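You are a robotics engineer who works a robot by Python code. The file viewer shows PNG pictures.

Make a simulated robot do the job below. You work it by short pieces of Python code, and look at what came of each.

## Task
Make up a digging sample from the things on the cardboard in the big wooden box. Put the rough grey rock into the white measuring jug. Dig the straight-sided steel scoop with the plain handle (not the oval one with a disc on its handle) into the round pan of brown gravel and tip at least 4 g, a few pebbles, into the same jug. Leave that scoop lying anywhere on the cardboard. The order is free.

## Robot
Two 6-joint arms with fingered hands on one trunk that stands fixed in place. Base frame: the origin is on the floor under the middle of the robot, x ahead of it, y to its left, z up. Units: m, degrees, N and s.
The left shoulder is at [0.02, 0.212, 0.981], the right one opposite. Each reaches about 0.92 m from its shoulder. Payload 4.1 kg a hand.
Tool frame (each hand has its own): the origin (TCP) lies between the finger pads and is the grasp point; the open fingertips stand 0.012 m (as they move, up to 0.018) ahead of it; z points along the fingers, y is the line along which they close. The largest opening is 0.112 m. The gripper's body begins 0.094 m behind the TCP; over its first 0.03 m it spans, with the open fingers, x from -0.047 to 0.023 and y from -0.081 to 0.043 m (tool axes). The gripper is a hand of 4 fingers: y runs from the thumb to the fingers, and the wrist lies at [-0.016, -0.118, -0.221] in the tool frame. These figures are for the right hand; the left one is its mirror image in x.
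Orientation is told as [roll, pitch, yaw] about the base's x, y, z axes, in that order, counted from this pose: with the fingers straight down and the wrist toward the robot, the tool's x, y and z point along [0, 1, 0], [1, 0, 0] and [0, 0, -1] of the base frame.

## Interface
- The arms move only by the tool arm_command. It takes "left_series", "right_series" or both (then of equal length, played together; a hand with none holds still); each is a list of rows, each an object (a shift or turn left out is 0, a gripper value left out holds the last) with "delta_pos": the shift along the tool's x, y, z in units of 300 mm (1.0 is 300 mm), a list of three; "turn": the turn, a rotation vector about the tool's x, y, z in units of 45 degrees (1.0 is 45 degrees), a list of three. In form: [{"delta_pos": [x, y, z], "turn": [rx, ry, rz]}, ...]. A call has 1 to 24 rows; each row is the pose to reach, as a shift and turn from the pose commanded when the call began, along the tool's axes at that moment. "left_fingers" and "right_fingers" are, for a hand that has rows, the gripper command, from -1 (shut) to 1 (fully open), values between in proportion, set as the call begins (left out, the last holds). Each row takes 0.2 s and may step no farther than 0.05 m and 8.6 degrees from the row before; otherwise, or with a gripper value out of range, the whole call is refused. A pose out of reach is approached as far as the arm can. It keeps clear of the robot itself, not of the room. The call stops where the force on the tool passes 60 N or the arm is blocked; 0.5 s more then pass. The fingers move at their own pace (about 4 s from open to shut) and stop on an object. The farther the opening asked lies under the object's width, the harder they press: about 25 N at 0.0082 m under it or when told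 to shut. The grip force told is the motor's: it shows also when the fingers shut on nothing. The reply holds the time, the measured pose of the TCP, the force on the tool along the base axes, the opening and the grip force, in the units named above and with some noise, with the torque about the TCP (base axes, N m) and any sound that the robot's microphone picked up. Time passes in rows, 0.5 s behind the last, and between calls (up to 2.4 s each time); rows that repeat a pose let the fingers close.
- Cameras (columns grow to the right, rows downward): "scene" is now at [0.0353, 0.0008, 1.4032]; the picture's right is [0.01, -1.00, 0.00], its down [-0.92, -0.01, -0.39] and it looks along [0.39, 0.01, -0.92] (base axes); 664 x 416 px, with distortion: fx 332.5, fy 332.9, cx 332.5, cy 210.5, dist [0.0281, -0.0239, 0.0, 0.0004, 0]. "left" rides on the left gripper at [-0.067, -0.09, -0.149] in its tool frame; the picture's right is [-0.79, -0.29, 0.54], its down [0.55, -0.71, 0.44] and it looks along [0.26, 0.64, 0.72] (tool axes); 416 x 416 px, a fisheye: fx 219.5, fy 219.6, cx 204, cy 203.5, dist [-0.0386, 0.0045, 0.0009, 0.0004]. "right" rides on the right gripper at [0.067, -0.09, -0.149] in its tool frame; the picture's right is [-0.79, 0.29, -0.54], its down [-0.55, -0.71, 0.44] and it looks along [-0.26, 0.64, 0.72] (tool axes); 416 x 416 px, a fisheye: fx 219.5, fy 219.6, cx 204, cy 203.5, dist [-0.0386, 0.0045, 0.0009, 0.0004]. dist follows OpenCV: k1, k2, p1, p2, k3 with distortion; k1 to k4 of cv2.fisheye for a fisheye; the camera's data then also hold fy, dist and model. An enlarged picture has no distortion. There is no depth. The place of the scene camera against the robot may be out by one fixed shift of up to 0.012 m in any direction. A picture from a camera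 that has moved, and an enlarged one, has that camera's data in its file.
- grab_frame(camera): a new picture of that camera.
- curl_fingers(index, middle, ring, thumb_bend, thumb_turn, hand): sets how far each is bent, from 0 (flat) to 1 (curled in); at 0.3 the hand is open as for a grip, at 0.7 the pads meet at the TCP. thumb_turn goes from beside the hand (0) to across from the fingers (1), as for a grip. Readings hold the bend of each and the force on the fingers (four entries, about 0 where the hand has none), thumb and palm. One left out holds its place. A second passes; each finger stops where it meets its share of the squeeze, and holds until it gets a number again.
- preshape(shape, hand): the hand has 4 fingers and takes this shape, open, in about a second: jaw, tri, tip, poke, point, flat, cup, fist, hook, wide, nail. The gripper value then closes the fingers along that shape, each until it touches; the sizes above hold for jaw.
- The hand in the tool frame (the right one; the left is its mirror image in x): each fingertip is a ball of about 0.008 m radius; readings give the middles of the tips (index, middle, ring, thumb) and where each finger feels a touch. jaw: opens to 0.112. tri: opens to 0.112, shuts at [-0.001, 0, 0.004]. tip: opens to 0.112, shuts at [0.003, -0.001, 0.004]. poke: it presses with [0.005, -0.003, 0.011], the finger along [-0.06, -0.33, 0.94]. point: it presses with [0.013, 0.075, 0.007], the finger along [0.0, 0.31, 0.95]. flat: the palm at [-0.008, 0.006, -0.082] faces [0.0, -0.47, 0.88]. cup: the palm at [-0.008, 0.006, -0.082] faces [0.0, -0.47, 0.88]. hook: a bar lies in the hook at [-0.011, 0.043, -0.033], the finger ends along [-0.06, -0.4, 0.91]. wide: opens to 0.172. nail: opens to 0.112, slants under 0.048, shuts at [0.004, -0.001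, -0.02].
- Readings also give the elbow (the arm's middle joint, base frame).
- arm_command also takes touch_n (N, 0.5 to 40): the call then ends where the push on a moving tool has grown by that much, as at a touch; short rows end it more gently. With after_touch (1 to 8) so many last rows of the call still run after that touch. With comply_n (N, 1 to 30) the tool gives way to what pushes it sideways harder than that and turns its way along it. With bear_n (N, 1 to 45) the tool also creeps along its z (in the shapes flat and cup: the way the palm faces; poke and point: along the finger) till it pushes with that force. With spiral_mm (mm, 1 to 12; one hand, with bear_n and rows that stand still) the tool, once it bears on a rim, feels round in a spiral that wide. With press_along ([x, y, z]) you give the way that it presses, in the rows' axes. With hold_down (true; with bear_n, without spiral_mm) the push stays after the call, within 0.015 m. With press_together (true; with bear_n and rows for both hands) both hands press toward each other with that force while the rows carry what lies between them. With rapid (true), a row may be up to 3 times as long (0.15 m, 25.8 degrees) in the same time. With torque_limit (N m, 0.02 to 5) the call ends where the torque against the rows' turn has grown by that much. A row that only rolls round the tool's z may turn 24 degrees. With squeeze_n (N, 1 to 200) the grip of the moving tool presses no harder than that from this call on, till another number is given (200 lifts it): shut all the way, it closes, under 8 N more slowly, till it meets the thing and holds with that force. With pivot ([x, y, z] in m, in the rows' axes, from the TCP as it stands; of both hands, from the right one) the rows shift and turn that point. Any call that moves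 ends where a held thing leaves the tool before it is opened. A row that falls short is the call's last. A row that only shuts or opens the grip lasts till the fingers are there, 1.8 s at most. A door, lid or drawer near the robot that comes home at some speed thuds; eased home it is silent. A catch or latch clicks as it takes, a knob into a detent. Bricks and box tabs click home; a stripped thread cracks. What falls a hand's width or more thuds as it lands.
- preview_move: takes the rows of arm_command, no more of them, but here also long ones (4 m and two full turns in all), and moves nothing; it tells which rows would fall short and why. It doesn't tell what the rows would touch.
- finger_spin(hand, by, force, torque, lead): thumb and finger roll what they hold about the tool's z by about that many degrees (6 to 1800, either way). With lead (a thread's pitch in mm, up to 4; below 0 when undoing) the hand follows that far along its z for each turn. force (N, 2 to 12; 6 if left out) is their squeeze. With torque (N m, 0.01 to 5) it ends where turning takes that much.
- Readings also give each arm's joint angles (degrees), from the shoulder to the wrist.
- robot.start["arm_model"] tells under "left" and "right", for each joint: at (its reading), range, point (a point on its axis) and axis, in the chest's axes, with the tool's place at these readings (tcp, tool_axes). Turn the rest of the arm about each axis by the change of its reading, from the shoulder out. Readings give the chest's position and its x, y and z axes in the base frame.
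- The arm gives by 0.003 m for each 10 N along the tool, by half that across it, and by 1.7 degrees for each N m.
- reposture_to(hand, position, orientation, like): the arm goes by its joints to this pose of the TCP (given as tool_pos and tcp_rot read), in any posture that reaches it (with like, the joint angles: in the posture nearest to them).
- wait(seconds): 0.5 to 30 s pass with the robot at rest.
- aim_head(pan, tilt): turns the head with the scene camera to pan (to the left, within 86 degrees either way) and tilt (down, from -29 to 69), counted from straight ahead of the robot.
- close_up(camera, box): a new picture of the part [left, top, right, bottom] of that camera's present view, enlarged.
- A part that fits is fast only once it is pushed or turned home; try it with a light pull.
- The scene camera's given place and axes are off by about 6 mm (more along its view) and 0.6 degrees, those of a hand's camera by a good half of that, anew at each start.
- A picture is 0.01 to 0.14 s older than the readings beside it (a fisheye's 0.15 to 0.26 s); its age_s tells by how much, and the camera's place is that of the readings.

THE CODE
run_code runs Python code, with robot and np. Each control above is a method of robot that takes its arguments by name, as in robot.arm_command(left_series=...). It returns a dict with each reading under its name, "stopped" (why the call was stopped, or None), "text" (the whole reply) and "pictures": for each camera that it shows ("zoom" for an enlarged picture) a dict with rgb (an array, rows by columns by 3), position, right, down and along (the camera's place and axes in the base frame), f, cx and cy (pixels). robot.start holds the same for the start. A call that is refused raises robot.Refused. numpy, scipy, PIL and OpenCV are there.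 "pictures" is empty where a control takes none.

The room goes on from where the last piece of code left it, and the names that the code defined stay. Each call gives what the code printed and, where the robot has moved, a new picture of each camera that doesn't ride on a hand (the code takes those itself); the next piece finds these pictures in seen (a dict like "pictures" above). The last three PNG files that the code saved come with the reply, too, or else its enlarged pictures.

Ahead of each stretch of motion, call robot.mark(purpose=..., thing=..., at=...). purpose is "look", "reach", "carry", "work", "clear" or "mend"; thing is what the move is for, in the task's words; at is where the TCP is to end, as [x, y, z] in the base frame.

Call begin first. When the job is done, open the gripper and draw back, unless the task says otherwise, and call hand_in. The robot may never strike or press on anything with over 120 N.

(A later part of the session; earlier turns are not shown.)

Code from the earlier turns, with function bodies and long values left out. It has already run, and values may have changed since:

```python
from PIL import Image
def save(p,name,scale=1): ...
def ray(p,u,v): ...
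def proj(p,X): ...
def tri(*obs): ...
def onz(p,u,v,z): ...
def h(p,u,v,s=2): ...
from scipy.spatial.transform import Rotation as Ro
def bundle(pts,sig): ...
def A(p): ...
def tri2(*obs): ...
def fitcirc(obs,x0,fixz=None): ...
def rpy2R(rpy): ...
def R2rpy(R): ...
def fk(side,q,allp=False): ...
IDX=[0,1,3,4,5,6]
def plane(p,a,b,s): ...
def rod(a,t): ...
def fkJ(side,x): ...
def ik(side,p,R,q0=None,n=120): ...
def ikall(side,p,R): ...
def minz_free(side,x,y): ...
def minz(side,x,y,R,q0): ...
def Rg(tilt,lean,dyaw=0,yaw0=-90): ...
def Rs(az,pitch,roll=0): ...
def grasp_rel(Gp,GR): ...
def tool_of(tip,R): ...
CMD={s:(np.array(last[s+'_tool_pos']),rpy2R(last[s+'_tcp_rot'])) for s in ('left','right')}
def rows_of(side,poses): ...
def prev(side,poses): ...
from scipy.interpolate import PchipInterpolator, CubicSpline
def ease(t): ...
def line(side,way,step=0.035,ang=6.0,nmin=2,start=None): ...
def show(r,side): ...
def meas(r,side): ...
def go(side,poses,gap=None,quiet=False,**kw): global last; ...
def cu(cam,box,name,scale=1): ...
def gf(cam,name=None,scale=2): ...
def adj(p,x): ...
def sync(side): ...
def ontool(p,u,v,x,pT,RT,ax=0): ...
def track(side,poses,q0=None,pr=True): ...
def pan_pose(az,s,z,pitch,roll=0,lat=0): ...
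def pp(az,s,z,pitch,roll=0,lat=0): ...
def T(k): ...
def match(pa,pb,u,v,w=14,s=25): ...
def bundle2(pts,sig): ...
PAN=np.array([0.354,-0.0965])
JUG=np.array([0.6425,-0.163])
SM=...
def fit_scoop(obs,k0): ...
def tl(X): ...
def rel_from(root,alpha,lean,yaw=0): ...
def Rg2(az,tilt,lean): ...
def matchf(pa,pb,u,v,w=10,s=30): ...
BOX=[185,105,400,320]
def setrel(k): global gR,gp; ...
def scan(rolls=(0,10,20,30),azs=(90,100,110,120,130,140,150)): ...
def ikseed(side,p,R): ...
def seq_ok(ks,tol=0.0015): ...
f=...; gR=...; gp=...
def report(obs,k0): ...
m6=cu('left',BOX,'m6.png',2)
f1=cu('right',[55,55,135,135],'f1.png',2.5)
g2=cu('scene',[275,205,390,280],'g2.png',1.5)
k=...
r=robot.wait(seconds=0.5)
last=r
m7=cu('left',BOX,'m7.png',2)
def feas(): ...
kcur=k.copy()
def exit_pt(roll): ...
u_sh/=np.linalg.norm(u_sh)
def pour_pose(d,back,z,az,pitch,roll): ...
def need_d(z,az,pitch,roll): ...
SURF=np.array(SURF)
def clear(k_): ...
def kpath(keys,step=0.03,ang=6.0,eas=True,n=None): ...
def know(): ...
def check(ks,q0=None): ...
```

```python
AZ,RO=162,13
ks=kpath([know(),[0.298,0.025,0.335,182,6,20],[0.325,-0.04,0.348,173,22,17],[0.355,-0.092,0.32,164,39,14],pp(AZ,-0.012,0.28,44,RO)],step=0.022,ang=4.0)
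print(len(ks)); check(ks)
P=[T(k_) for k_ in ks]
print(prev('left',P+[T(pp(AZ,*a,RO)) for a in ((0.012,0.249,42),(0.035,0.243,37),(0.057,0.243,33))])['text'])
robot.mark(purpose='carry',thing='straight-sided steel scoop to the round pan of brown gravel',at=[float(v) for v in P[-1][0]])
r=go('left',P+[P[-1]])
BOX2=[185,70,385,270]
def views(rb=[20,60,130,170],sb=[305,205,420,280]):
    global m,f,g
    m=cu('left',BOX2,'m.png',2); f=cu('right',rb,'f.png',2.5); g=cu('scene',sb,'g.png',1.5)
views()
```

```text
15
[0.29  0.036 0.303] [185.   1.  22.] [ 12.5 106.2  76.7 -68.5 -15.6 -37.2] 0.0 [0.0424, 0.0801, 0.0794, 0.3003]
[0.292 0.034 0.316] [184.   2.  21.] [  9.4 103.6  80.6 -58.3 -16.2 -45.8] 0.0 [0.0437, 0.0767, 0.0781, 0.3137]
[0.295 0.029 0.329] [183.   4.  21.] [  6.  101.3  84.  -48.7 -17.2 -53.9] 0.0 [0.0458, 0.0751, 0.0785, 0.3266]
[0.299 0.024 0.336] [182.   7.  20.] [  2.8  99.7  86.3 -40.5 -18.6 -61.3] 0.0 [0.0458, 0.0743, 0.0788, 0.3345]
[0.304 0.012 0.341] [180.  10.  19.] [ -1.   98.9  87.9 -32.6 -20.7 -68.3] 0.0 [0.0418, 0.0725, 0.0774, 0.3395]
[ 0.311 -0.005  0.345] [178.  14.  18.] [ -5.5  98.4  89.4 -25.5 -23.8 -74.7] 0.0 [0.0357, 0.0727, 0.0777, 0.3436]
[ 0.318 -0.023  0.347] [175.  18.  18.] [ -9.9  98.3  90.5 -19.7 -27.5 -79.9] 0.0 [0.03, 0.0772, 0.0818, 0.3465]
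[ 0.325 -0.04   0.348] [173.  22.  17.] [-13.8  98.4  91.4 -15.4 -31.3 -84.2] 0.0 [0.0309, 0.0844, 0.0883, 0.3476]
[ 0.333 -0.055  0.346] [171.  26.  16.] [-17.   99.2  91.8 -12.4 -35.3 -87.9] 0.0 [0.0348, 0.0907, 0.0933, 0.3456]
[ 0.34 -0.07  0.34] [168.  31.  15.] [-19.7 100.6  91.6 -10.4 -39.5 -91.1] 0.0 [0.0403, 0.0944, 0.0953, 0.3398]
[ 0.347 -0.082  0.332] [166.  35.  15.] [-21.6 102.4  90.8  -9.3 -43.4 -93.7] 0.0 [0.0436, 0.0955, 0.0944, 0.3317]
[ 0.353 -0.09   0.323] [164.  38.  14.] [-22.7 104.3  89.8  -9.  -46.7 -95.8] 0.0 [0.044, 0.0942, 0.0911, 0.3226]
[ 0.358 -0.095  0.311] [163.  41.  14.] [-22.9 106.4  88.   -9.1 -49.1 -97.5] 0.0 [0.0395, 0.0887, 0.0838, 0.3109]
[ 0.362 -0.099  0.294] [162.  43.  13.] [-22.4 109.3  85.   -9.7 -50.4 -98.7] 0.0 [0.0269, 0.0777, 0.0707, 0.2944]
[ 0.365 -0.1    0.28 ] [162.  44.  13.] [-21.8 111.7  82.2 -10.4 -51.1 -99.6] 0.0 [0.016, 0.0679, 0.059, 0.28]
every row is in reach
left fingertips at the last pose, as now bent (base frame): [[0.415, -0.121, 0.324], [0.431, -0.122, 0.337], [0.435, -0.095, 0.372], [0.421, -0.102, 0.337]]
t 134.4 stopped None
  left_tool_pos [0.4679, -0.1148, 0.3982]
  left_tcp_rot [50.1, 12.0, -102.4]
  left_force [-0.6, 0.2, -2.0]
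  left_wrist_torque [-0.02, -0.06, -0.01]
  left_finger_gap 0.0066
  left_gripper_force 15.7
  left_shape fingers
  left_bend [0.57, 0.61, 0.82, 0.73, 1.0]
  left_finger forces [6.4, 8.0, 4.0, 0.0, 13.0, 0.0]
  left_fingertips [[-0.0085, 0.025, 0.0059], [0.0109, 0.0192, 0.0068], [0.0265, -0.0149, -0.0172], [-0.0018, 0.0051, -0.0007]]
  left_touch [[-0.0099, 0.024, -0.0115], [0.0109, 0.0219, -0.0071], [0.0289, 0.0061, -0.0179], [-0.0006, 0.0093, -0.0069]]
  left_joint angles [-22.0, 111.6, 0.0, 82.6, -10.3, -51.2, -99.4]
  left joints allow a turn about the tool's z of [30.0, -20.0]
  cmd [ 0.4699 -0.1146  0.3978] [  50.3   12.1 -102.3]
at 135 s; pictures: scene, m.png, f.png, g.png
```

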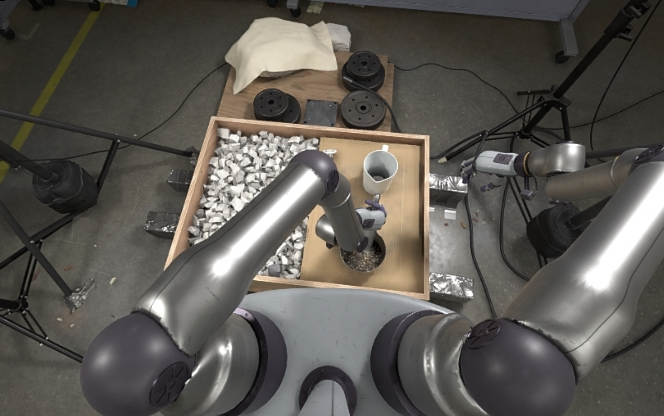

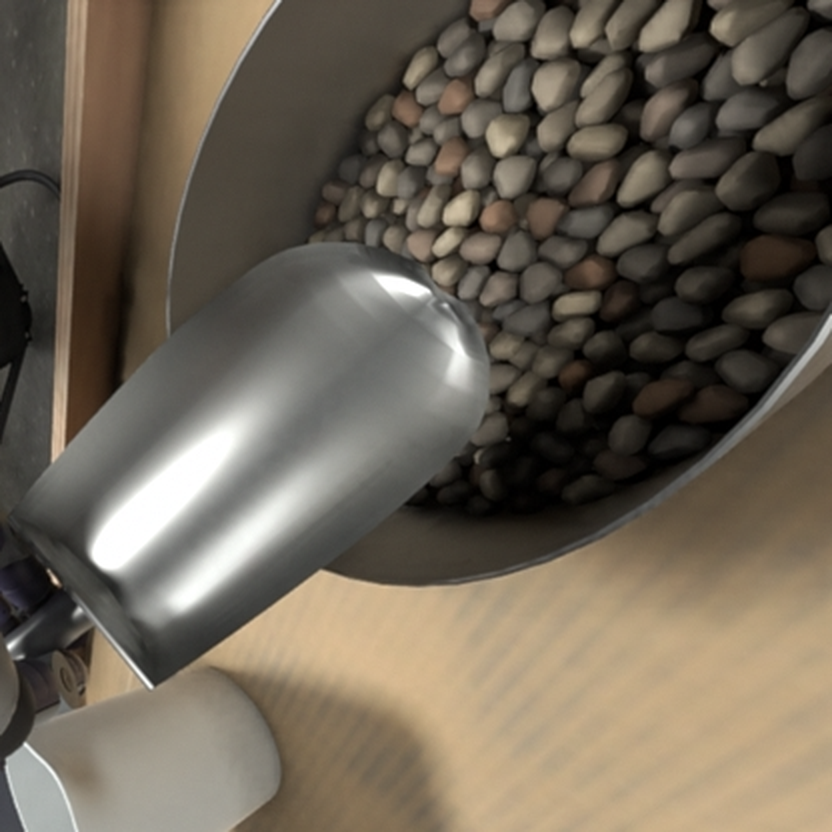

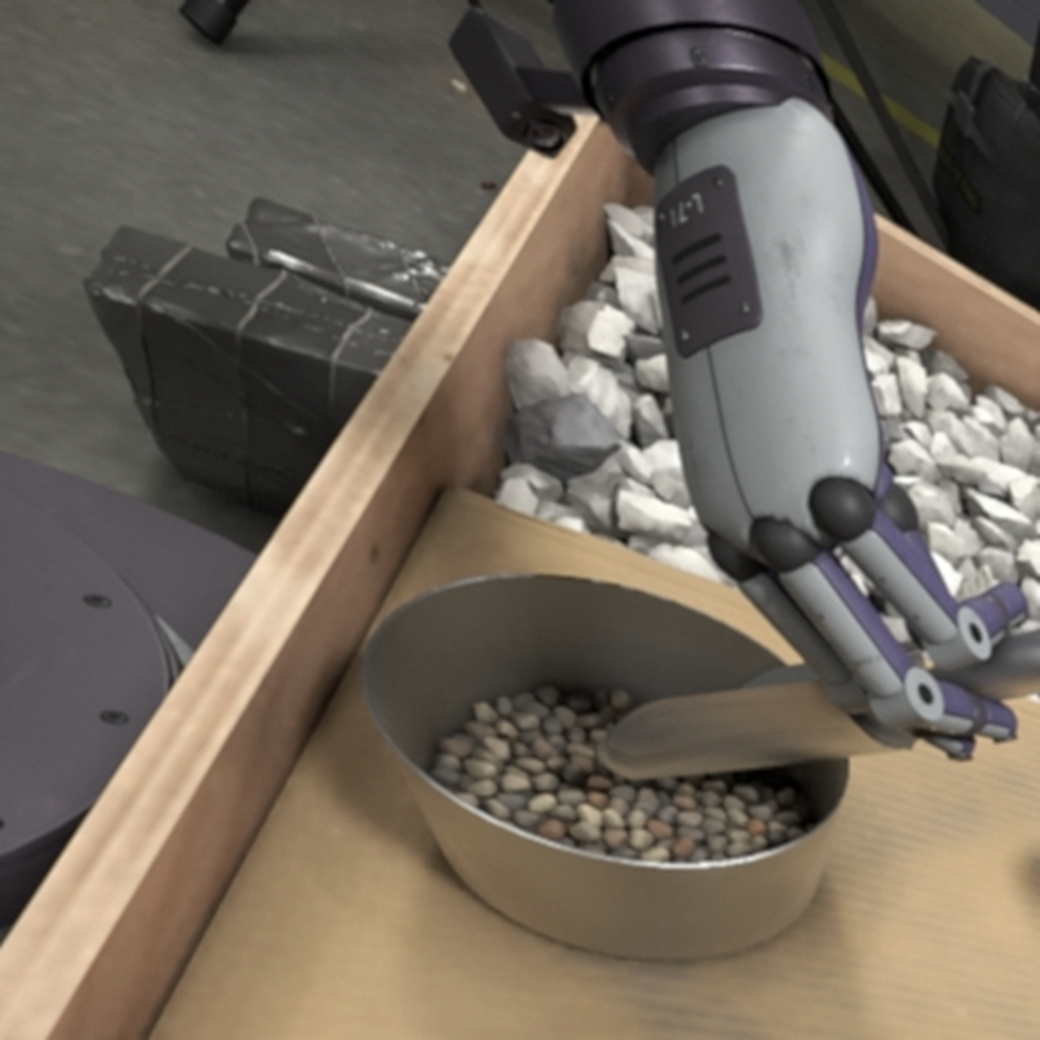

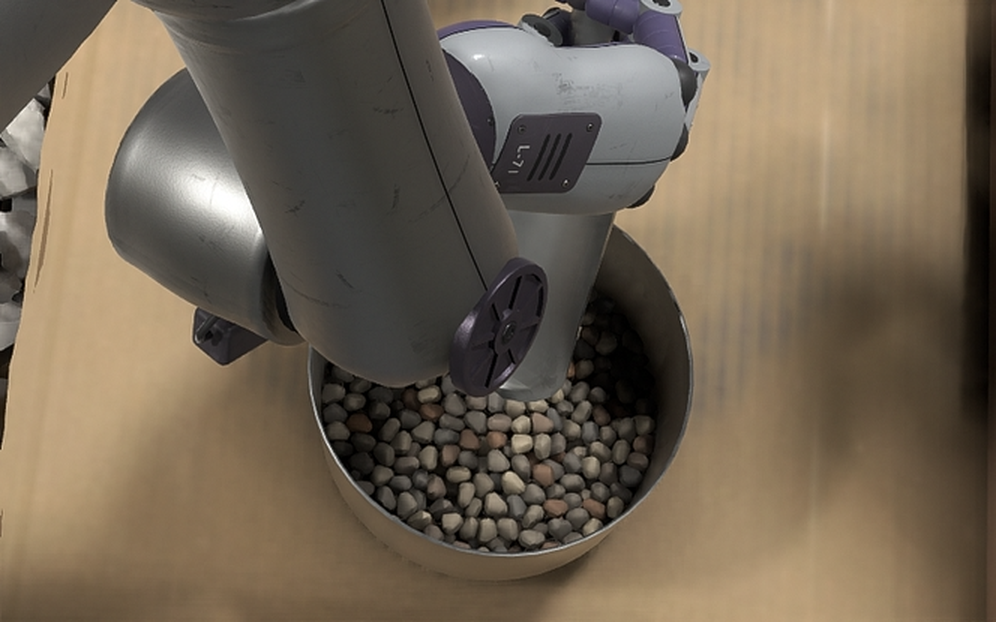

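```python
sync('left'); kk=know(); print(kk)
def pred(p,s,kk): return {n:((proj(A(p),kk[:3]+Rs(*kk[3:])@SM[n])[0]+0.5)*s-0.5).round(0).tolist() for n in ('L','R','tip')}
print(pred(m,2,kk),pred(f,2.5,kk),pred(g,1.5,kk),pred(m7,2,kcur))
def toimg(pa,u,v,s,pb,s2):
    d=np.array([pa['right'],pa['down'],pa['along']])@ray(*h(pa,u,v,s))[1]
    return ((pb['f']*d[0]/d[2]+pb['cx']+0.5)*s2-0.5).round(0),((pb['f']*d[1]/d[2]+pb['cy']+0.5)*s2-0.5).round(0)
print([toimg(m7,*q,2,m,2) for q in ((138,465),(16,312),(391,124))])
gp0,gR0=gp.copy(),gR.copy()
k=report([('L',h(m,152,689)),('R',h(m,7,518)),('tip',h(m,439,286)),('tip',h(g,513,397,1.5)),('tip',h(f,602,742,2.5))],kk)
print('pan',fitcirc([h(m,*q) for q in [(275,5),(205,135),(168,290),(420,585),(600,535),(760,405)]]+[h(f,*q,2.5) for q in [(540,577),(366,670),(670,865),(848,780),(500,823)]]+[h(g,*q,1.5) for q in [(691,370),(500,553),(310,390),(650,262),(640,494)]],[0.36,-0.1,0.3,0.08]))
print('peb',tri2(h(m,545,215),h(g,468,440,1.5),h(f,597,783,2.5)),tri2(h(m,498,215),h(g,496,439,1.5),h(f,597,799,2.5)))
```

```text
[  0.36304115  -0.10046623   0.28065479 162.09092649  43.86435483  13.16747498]
{'L': [153.0, 698.0], 'R': [19.0, 523.0], 'tip': [444.0, 314.0]} {'L': [918.0, 642.0], 'R': [838.0, 699.0], 'tip': [660.0, 777.0]} {'L': [478.0, 78.0], 'R': [641.0, 144.0], 'tip': [495.0, 374.0]} {'L': [139.0, 467.0], 'R': [18.0, 311.0], 'tip': [399.0, 120.0]}
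[(np.float64(152.0), np.float64(691.0)), (np.float64(17.0), np.float64(522.0)), (np.float64(431.0), np.float64(315.0))]
scoop [  0.3517  -0.1011   0.2895 160.8545  38.3981  19.8242] err 3.3 root [-0.0237  0.0194 -0.0111] alpha -6.3 yaw -5.5 rel 32.2 wrist [-0.134  0.003  0.271]
pan (array([ 0.3532, -0.0995,  0.3197,  0.0763]), np.float64(0.0032))
peb (array([ 0.3365, -0.0901,  0.2652]), [0.0017, 0.0023, 0.0011]) (array([ 0.3369, -0.1011,  0.2667]), [0.0014, 0.0017, 0.0007])
at 135 s; pictures: none, as the robot has not moved
```

```python
kcur=k.copy(); gpL,gRL=gp.copy(),gR.copy()
MX=np.diag([-1.,1,1]); MY=np.diag([1.,-1,1])
def rel_right(root,al,rel,yw=0):
    a,b=rel_from([-root[0],root[1],root[2]],al,rel,yw); return MY@a,MY@b@MX
def ikseedR(p,R):
    best=None
    for q5 in (-120,-60,0,60,120):
        b=max(((np.trace(fkJ('right',np.radians([8,110,62,q5,-30,q7]))[1]@R.T),q7) for q7 in range(-165,166,30)))
        if best is None or b[0]>best[0]: best=(b[0],q5,b[1])
    return ik('right',p,R,[8,110,0,62,best[1],-30,best[2]],50)
def seqR(ks,tol=0.0015):
    q=None
    for k_ in ks:
        q,e=ikseedR(*T(k_)) if q is None else ik('right',*T(k_),q,50)
        if e>tol or q[5]>-4: return False
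    return True
for name,root,al in (('tight',[0.03,0.008,-0.07],0),('loose',[0.028,0,-0.056],15),('woven',[0.023,0.002,-0.012],-5),('woven',[0.023,0.002,-0.008],10)):
  for rel in (-20,0,20,35):
    gp,gR=rel_right(root,al,rel)
    dig=[az for az in range(0,200,15) if seqR([pp(az,s,z,pitch,0) for s,pitch,z in ((0.01,42,0.246),(0.058,34,0.243),(0.064,23,0.27),(0.064,8,0.32))])]
    pour={roll:[az for az in range(0,180,15) if seqR([[JUG[0]-0.008,JUG[1],0.39,az,pitch,roll] for pitch in (20,30,45)])] for roll in (0,-15)}
    print(name,al,rel,(gp+gR@[-0.016,-0.118,-0.221]).round(3),'dig',dig,'pour',pour)
gp,gR=gpL.copy(),gRL.copy()
```

```text
tight 0 -20 [-0.161  0.171  0.12 ] dig [165] pour {0: [45, 60, 75, 90, 105], -15: [45, 60, 75, 90]}
tight 0 0 [-0.161  0.126  0.172] dig [150, 165, 180, 195] pour {0: [45, 60, 75, 90, 105], -15: [45, 60, 75, 90, 105]}
tight 0 20 [-0.161  0.065  0.206] dig [135, 150, 165] pour {0: [75, 90], -15: [60, 75, 90, 105]}
tight 0 35 [-0.161  0.014  0.216] dig [135, 150] pour {0: [], -15: [75, 90]}
loose 15 -20 [-0.2    0.164  0.123] dig [120, 135, 150, 165] pour {0: [30, 45, 60, 75, 90, 105], -15: [30, 45, 60, 75, 90, 105]}
loose 15 0 [-0.2    0.118  0.173] dig [105, 120, 135, 150, 165, 180] pour {0: [30, 45, 60, 75, 90], -15: [30, 45, 60, 75, 90, 105]}
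loose 15 20 [-0.2    0.057  0.204] dig [0, 15, 30, 45, 60, 75, 90, 105, 120, 135] pour {0: [45, 60, 75, 90], -15: [30, 45, 60, 75, 90]}
loose 15 35 [-0.2    0.007  0.213] dig [0, 15, 30, 45, 60, 75, 90, 105, 120] pour {0: [], -15: [45, 60, 75, 90]}
woven -5 -20 [-0.129  0.185  0.176] dig [150, 165, 180, 195] pour {0: [60, 75, 90, 105, 120, 135], -15: [60, 75, 90, 105, 120]}
woven -5 0 [-0.129  0.12   0.23 ] dig [150, 165, 180, 195] pour {0: [75, 90, 105, 120, 135], -15: [60, 75, 90, 105, 120, 135]}
woven -5 20 [-0.129  0.04   0.258] dig [135, 150, 165, 180, 195] pour {0: [], -15: [75, 90, 105, 120]}
woven -5 35 [-0.129 -0.024  0.26 ] dig [0, 165, 180, 195] pour {0: [], -15: []}
woven 10 -20 [-0.185  0.185  0.173] dig [120, 135, 150, 165, 180] pour {0: [30, 45, 60, 75, 90, 105, 120], -15: [30, 45, 60, 75, 90, 105, 120]}
woven 10 0 [-0.185  0.12   0.227] dig [90, 105, 120, 135, 150, 165, 180, 195] pour {0: [45, 60, 75, 90, 105], -15: [30, 45, 60, 75, 90, 105, 120]}
woven 10 20 [-0.185  0.041  0.255] dig [0, 15, 30, 45, 60, 75, 90, 105, 120, 135, 150] pour {0: [90], -15: [45, 60, 75, 90, 105]}
woven 10 35 [-0.185 -0.022  0.258] dig [0, 15, 30, 45, 60, 75, 90, 105, 120, 135] pour {0: [], -15: [75, 90]}
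at 135 s; pictures: none, as the robot has not moved
```

```python
robot.mark(purpose='look',thing='hook grip for the steel scoop handle',at=[float(v) for v in last['right_tool_pos']])
r=robot.preshape(shape='hook',hand='right'); last=r; show(r,'right')
hk0=gf('right','hk0.png',1.5); hs0=cu('scene',[455,130,545,200],None)
sync('right')
r=go('right',[CMD['right']]*8,gap=0.0,squeeze_n=200)
hk1=gf('right','hk1.png',1.5); hs1=cu('scene',[455,130,545,200],None)
Image.fromarray(np.vstack([hs0['rgb'],hs1['rgb']]).astype(np.uint8)).save('hs.png')
print(r['left_finger forces'],r['left_touch'])
```

```text
t 137.1 stopped None
  right_tool_pos [0.5004, -0.4188, 0.5185]
  right_tcp_rot [0.2, -0.2, 55.0]
  right_force [0.6, 0.6, 0.4]
  right_wrist_torque [0.01, 0.01, -0.02]
  right_finger_gap 0.0399
  right_gripper_force 0.2
  right_shape hook
  right_bend [0.43, 0.39, 0.42, 0.34, 0.18]
  right_finger forces [0.1, 0.1, 0.0, 0.1, 0.1, 0.1]
  right_fingertips [[0.0106, 0.0489, -0.0074], [-0.0108, 0.0531, 0.0001], [-0.033, 0.0489, -0.0066], [0.0538, 0.0543, -0.0459]]
  right_joint angles [45.8, 70.5, 0.0, 81.5, -131.8, -30.9, 33.0]
t 141.4 stopped None
  right_tool_pos [0.5004, -0.4188, 0.5185]
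  right_tcp_rot [0.2, -0.2, 55.0]
  right_force [-0.4, -0.5, -0.5]
  right_mean force [-0.08, 0.06, 0.06]
  right_wrist_torque [0.01, -0.02, 0.01]
  right_finger_gap 0.0
  right_gripper_force 25.4
  right_shape hook
  right_bend [1.0, 1.0, 0.99, 0.82, 0.13]
  right_finger forces [0.1, 0.0, 0.1, 0.0, 0.1, 0.0]
  right_fingertips [[0.0057, -0.0189, -0.0593], [-0.0106, -0.0212, -0.0566], [-0.0277, -0.0218, -0.057], [0.0426, 0.0579, -0.0481]]
  right_joint angles [45.8, 70.5, 0.0, 81.5, -131.8, -30.9, 33.0]
  right joints allow a turn about the tool's z of [0.0, -30.0]
  cmd [ 0.5004 -0.4188  0.5185] [ 0.2 -0.2 55. ]
[6.3, 8.0, 4.0, 0.0, 13.0, 0.0] [[-0.01, 0.0236, -0.0112], [0.0109, 0.0221, -0.0076], [0.0294, 0.0056, -0.0176], [-0.0014, 0.0083, -0.0076]]
at 142 s; pictures: scene, hk0.png, hk1.png, hs.png
```

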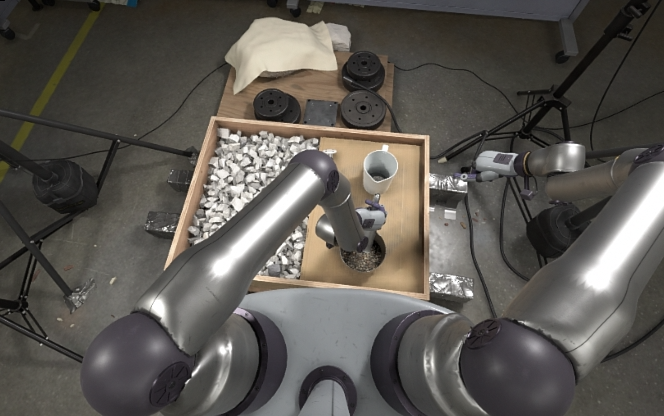

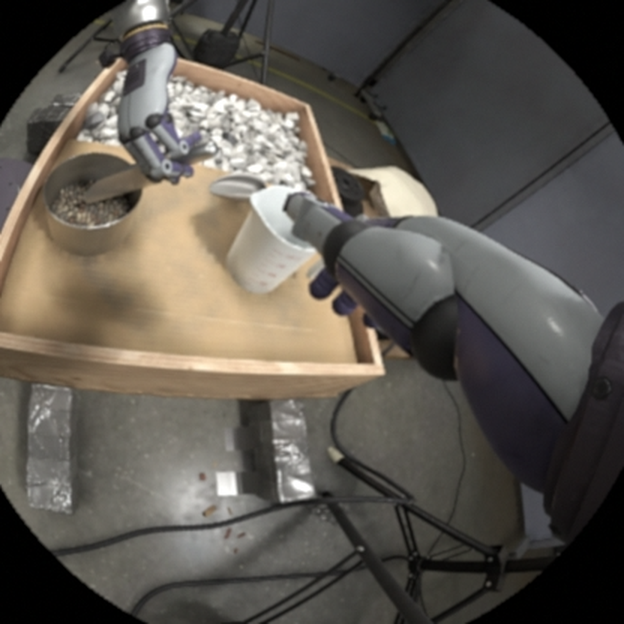

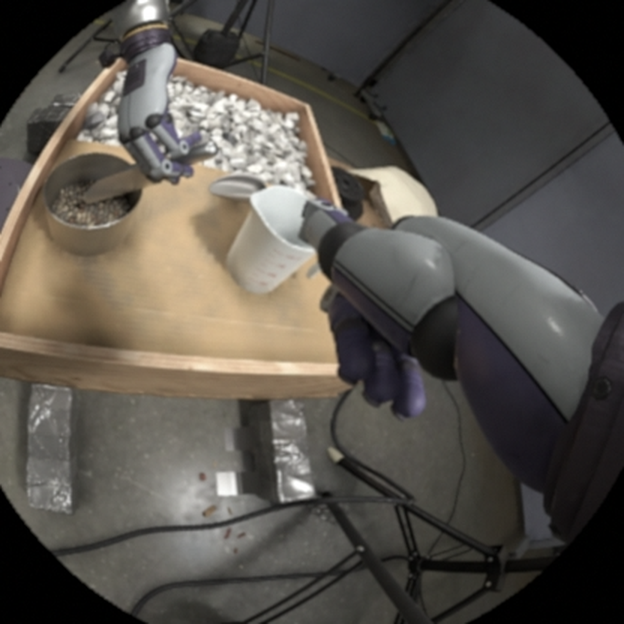

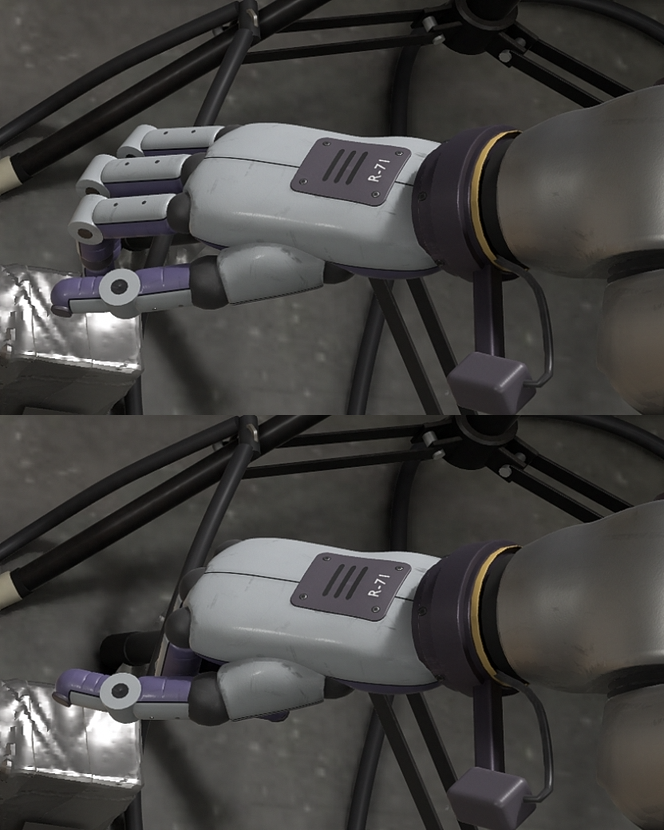

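```python
m=cu('left',BOX2,'m.png',2)
f=cu('right',[65,60,155,150],'f.png',2.5)
gp,gR=gpL.copy(),gRL.copy()
for roll in (5,12,20):
    print('place',roll,[(az,ik('left',*pan_pose(az,0.012,0.251,38,roll),last['left_joint angles'])[1]) for az in range(110,181,10)])
for al in (8,14,20):
  for rel in (-12,-4,4):
    gp,gR=rel_from([-0.024,0.002,-0.010+0.024*np.tan(np.radians(al))],al,rel,0)
    print('regrip',al,rel,[(az,ikseed('left',*pan_pose(az,0.012,0.251,38,0))[1]) for az in range(130,191,10)])
gp,gR=gpL.copy(),gRL.copy()
```

```text
place 5 [(110, 0.0), (120, 0.0), (130, 0.0), (140, 0.0013), (150, 0.005), (160, 0.0085), (170, 0.0117), (180, 0.0145)]
place 12 [(110, 0.0), (120, 0.0), (130, 0.0), (140, 0.0), (150, 0.0), (160, 0.002), (170, 0.0058), (180, 0.0095)]
place 20 [(110, 0.002), (120, 0.0), (130, 0.0), (140, 0.0), (150, 0.0), (160, 0.0), (170, 0.0008), (180, 0.0055)]
regrip 8 -12 [(130, 0.0301), (140, 0.0181), (150, 0.0065), (160, 0.0), (170, 0.0), (180, 0.0), (190, 0.0)]
regrip 8 -4 [(130, 0.0124), (140, 0.0017), (150, 0.0), (160, 0.0), (170, 0.0), (180, 0.0), (190, 0.0)]
regrip 8 4 [(130, 0.0), (140, 0.0), (150, 0.0), (160, 0.0), (170, 0.0), (180, 0.0), (190, 0.0)]
regrip 14 -12 [(130, 0.0322), (140, 0.0199), (150, 0.0072), (160, 0.0), (170, 0.0), (180, 0.0), (190, 0.0)]
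regrip 14 -4 [(130, 0.0147), (140, 0.0031), (150, 0.0), (160, 0.0), (170, 0.0), (180, 0.0), (190, 0.0)]
regrip 14 4 [(130, 0.0), (140, 0.0), (150, 0.0), (160, 0.0), (170, 0.0), (180, 0.0), (190, 0.0)]
regrip 20 -12 [(130, 0.0364), (140, 0.0242), (150, 0.0109), (160, 0.0), (170, 0.0), (180, 0.0), (190, 0.0)]
regrip 20 -4 [(130, 0.0195), (140, 0.0078), (150, 0.0), (160, 0.0), (170, 0.0), (180, 0.0), (190, 0.0)]
regrip 20 4 [(130, 0.0039), (140, 0.0), (150, 0.0), (160, 0.0), (170, 0.0), (180, 0.0), (190, 0.0)]
at 145 s; pictures: m.png, f.png
```

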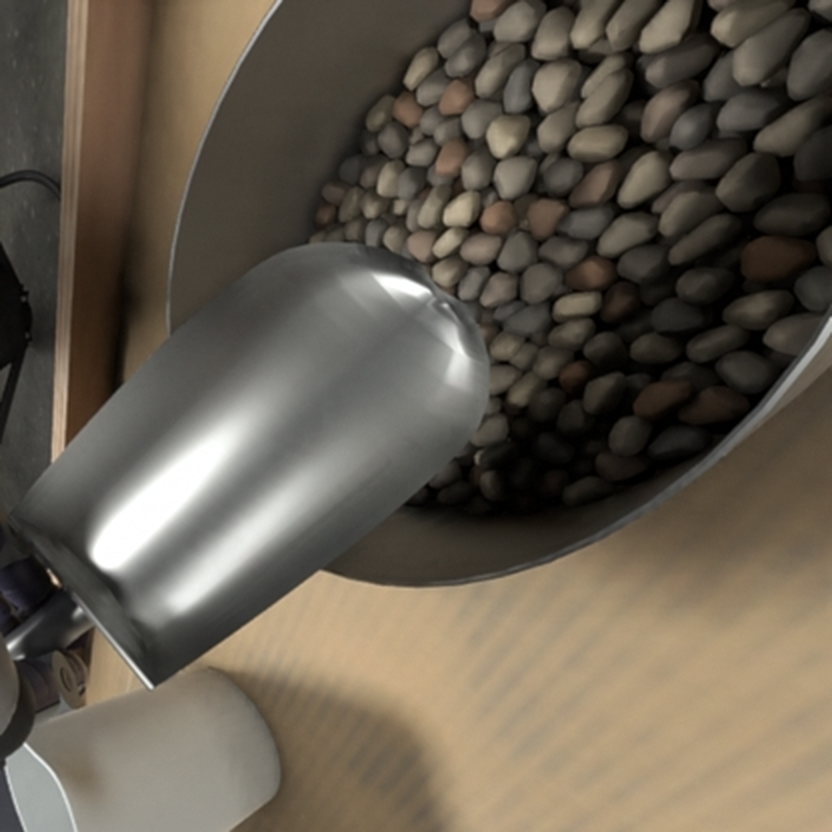

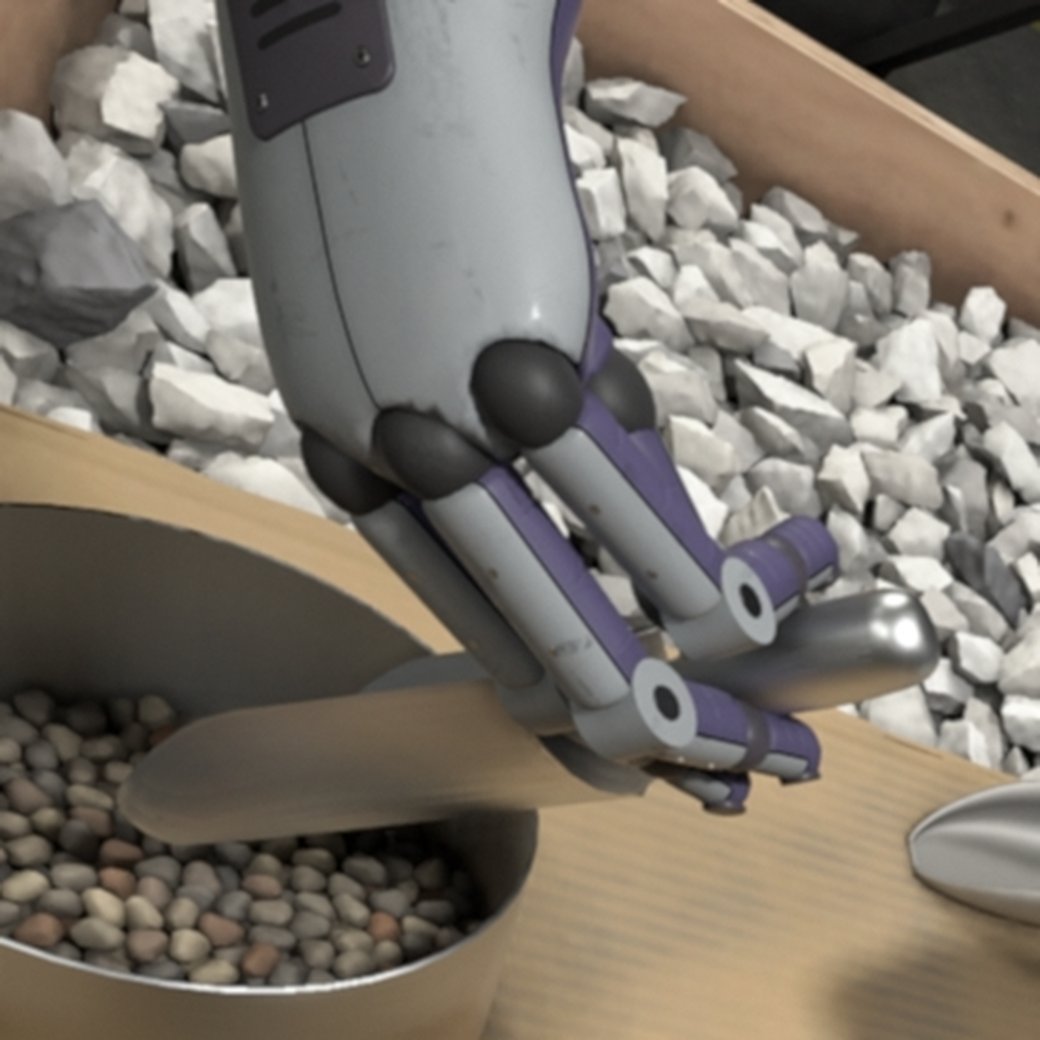

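```python
PAN=np.array([0.3535,-0.098])
k=report([('L',h(m,152,689)),('R',h(m,7,518)),('tip',h(m,439,286)),('tip',h(g,513,397,1.5)),('tip',h(f,122,790,2.5)),('end',h(f,883,641,2.5))],kcur)
sync('left')
AZ,RO=156,12
ks=kpath([know(),pp(AZ+1,-0.006,0.272,41,RO+2),pp(AZ,0.005,0.258,40,RO),pp(AZ,0.018,0.250,38,RO)],step=0.004,ang=1.5,eas=False); check(ks)
P=[T(k_) for k_ in ks]
robot.mark(purpose='work',thing='dig the steel scoop into the round pan of brown gravel',at=[float(v) for v in P[-1][0]])
r=go('left',P+[P[-1]]*2,touch_n=2.5)
RB=[45,65,145,165]
views(RB); print(know())
```

```text
scoop [  0.3521  -0.1016   0.2885 162.3542  40.2016  18.8501] err 3.6 root [-0.0245  0.0174 -0.0138] alpha -4.7 yaw -6.8 rel 30.2 wrist [-0.145 -0.005  0.267]
[ 0.355 -0.102  0.285] [161.  41.  18.] [ -22.3  112.2   81.3  -10.1  -50.4 -100.5] 0.0 [0.0206, 0.0662, 0.0573, 0.2846]
[ 0.357 -0.101  0.281] [159.  41.  16.] [ -22.6  112.8   80.    -9.7  -49.6 -101.5] 0.0 [0.0171, 0.0643, 0.0545, 0.2809]
[ 0.358 -0.101  0.277] [158.  41.  15.] [ -23.   113.4   78.9   -9.2  -48.9 -102.4] 0.0 [0.0139, 0.0622, 0.0516, 0.2773]
[ 0.359 -0.101  0.274] [157.  41.  14.] [ -23.2  114.    77.9   -8.7  -48.3 -103.1] 0.0 [0.0114, 0.0598, 0.0485, 0.2738]
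[ 0.359 -0.1    0.27 ] [157.  41.  14.] [ -23.5  114.6   77.    -8.1  -47.9 -103.6] 0.0 [0.009, 0.0571, 0.0453, 0.2705]
[ 0.357 -0.099  0.267] [157.  41.  13.] [ -23.8  115.1   76.2   -7.4  -47.6 -104.1] 0.0 [0.0076, 0.0536, 0.0416, 0.2672]
[ 0.355 -0.098  0.264] [156.  41.  13.] [ -24.   115.7   75.6   -6.6  -47.3 -104.5] 0.0 [0.0067, 0.0494, 0.0375, 0.264]
[ 0.352 -0.097  0.261] [156.  40.  12.] [ -24.2  116.1   75.2   -6.1  -47.  -104.8] 0.0 [0.006, 0.045, 0.0335, 0.261]
[ 0.349 -0.096  0.258] [156.  40.  12.] [ -24.2  116.5   74.8   -5.8  -46.8 -104.9] 0.0 [0.0054, 0.0408, 0.0298, 0.2583]
[ 0.347 -0.095  0.256] [156.  40.  12.] [ -24.1  116.9   74.6   -5.8  -46.5 -104.9] 0.0 [0.005, 0.037, 0.0264, 0.2559]
[ 0.344 -0.094  0.254] [156.  39.  12.] [ -24.   117.1   74.3   -5.8  -46.  -104.8] 0.0 [0.0045, 0.033, 0.0231, 0.2537]
[ 0.34  -0.092  0.252] [156.  39.  12.] [ -24.   117.4   74.    -5.8  -45.4 -104.7] 0.0 [0.0039, 0.029, 0.02, 0.2517]
[ 0.337 -0.091  0.25 ] [156.  38.  12.] [ -23.9  117.6   73.7   -5.8  -44.8 -104.6] 0.0 [0.0036, 0.0249, 0.0172, 0.25]
t 147.0 stopped stopped in row 9 (left hand): the force on the tool changed by as much as was asked; the commanded pose now lies on the row's line, as far along as the tool got
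  left_tool_pos [0.4669, -0.1256, 0.376]
  left_tcp_rot [51.0, 17.0, -104.3]
  left_force [0.3, -0.8, -1.0]
  left_wrist_torque [-0.04, 0.0, 0.02]
  left_finger_gap 0.0064
  left_gripper_force 15.6
  left_shape fingers
  left_bend [0.57, 0.61, 0.81, 0.73, 1.0]
  left_finger forces [6.9, 8.4, 3.6, 0.1, 12.7, 0.1]
  left_fingertips [[-0.0085, 0.025, 0.0059], [0.0109, 0.0192, 0.0068], [0.0265, -0.0149, -0.0172], [-0.0018, 0.0051, -0.0007]]
  left_touch [[-0.0096, 0.0239, -0.0122], [0.0107, 0.0209, -0.008], [0.0289, 0.0057, -0.0188], [-0.0013, 0.0078, -0.0067]]
  left_joint angles [-24.3, 115.6, 0.0, 75.2, -6.2, -46.6, -104.7]
  left joints allow a turn about the tool's z of [30.0, -10.0]
  stopped in row 9 (left hand) the force on the tool changed by as much as was asked; the commanded pose now lies on the row's line, as far along as the tool got
  cmd [ 0.4669 -0.1256  0.376 ] [  51.    17.  -104.3]
[  0.35561041  -0.0991284    0.26348323 155.84082854  40.39577778  12.06942084]
at 148 s; pictures: scene, m.png, f.png, g.png
```

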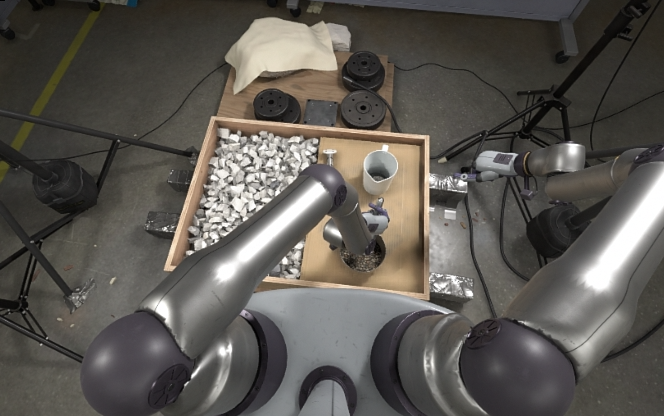

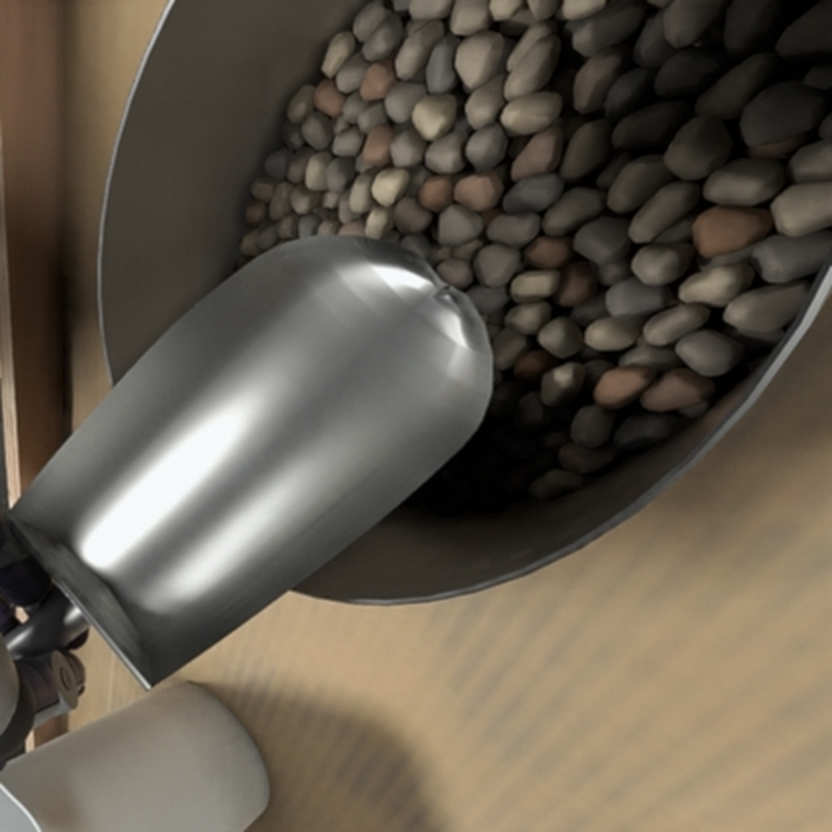

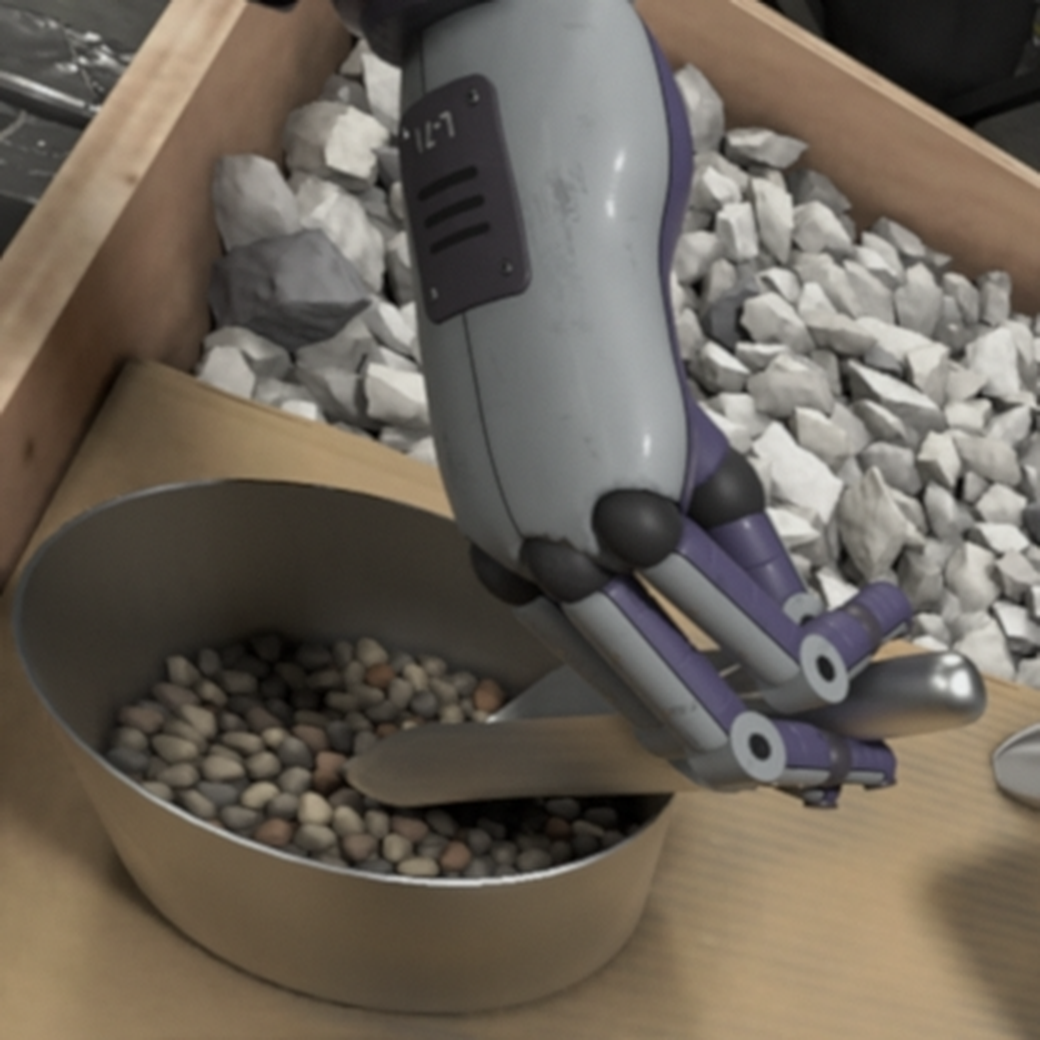

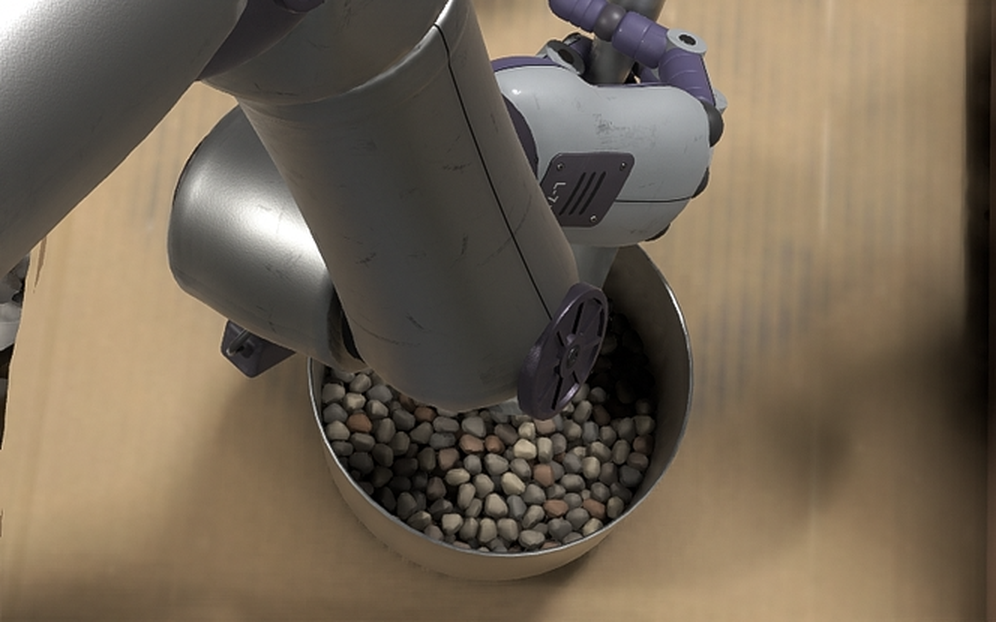

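```python
sync('left')
ks=kpath([know(),pp(AZ,0.010,0.258,38.5,RO),pp(AZ,0.024,0.252,35.5,RO)],step=0.003,ang=1.5,eas=False); check(ks[-2:])
P=[T(k_) for k_ in ks]
robot.mark(purpose='work',thing='dig the steel scoop into the round pan of brown gravel',at=[float(v) for v in P[-1][0]])
r=go('left',P+[P[-1]]*3,touch_n=4.5)
views(RB); print(know())
```

```text
[ 0.334 -0.089  0.253] [156.  36.  12.] [ -24.1  116.9   73.4   -5.3  -42.1 -104.1] 0.0 [0.0044, 0.024, 0.0172, 0.2531]
[ 0.332 -0.088  0.252] [156.  36.  12.] [ -24.1  117.1   73.    -5.3  -41.2 -104. ] 0.0 [0.0037, 0.0211, 0.0152, 0.252]
t 150.8 stopped None
  left_tool_pos [0.454, -0.1181, 0.3559]
  left_tcp_rot [46.1, 17.7, -105.3]
  left_force [3.3, -1.8, 1.9]
  left_mean force [2.86, -1.68, 2.74]
  left_wrist_torque [-0.04, 0.12, 0.1]
  left_finger_gap 0.006
  left_gripper_force 15.8
  left_shape fingers
  left_bend [0.57, 0.61, 0.81, 0.73, 1.0]
  left_finger forces [7.6, 9.0, 2.7, 0.1, 12.7, 0.1]
  left_fingertips [[-0.0081, 0.0247, 0.0063], [0.0109, 0.0192, 0.0068], [0.0266, -0.0138, -0.0157], [-0.0008, 0.0057, -0.0004]]
  left_touch [[-0.0098, 0.0237, -0.0117], [0.0115, 0.0231, -0.0078], [0.0298, 0.007, -0.0178], [0.0001, 0.008, -0.0089]]
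  left_joint angles [-24.2, 116.8, 0.0, 73.4, -5.1, -41.6, -103.8]
  left joints allow a turn about the tool's z of [20.0, 0.0]
  cmd [ 0.4513 -0.1181  0.3545] [  45.9   17.8 -105.6]
[  0.33157491  -0.08823832   0.252      156.          35.5         12.        ]
at 152 s; pictures: scene, m.png, f.png, g.png
```

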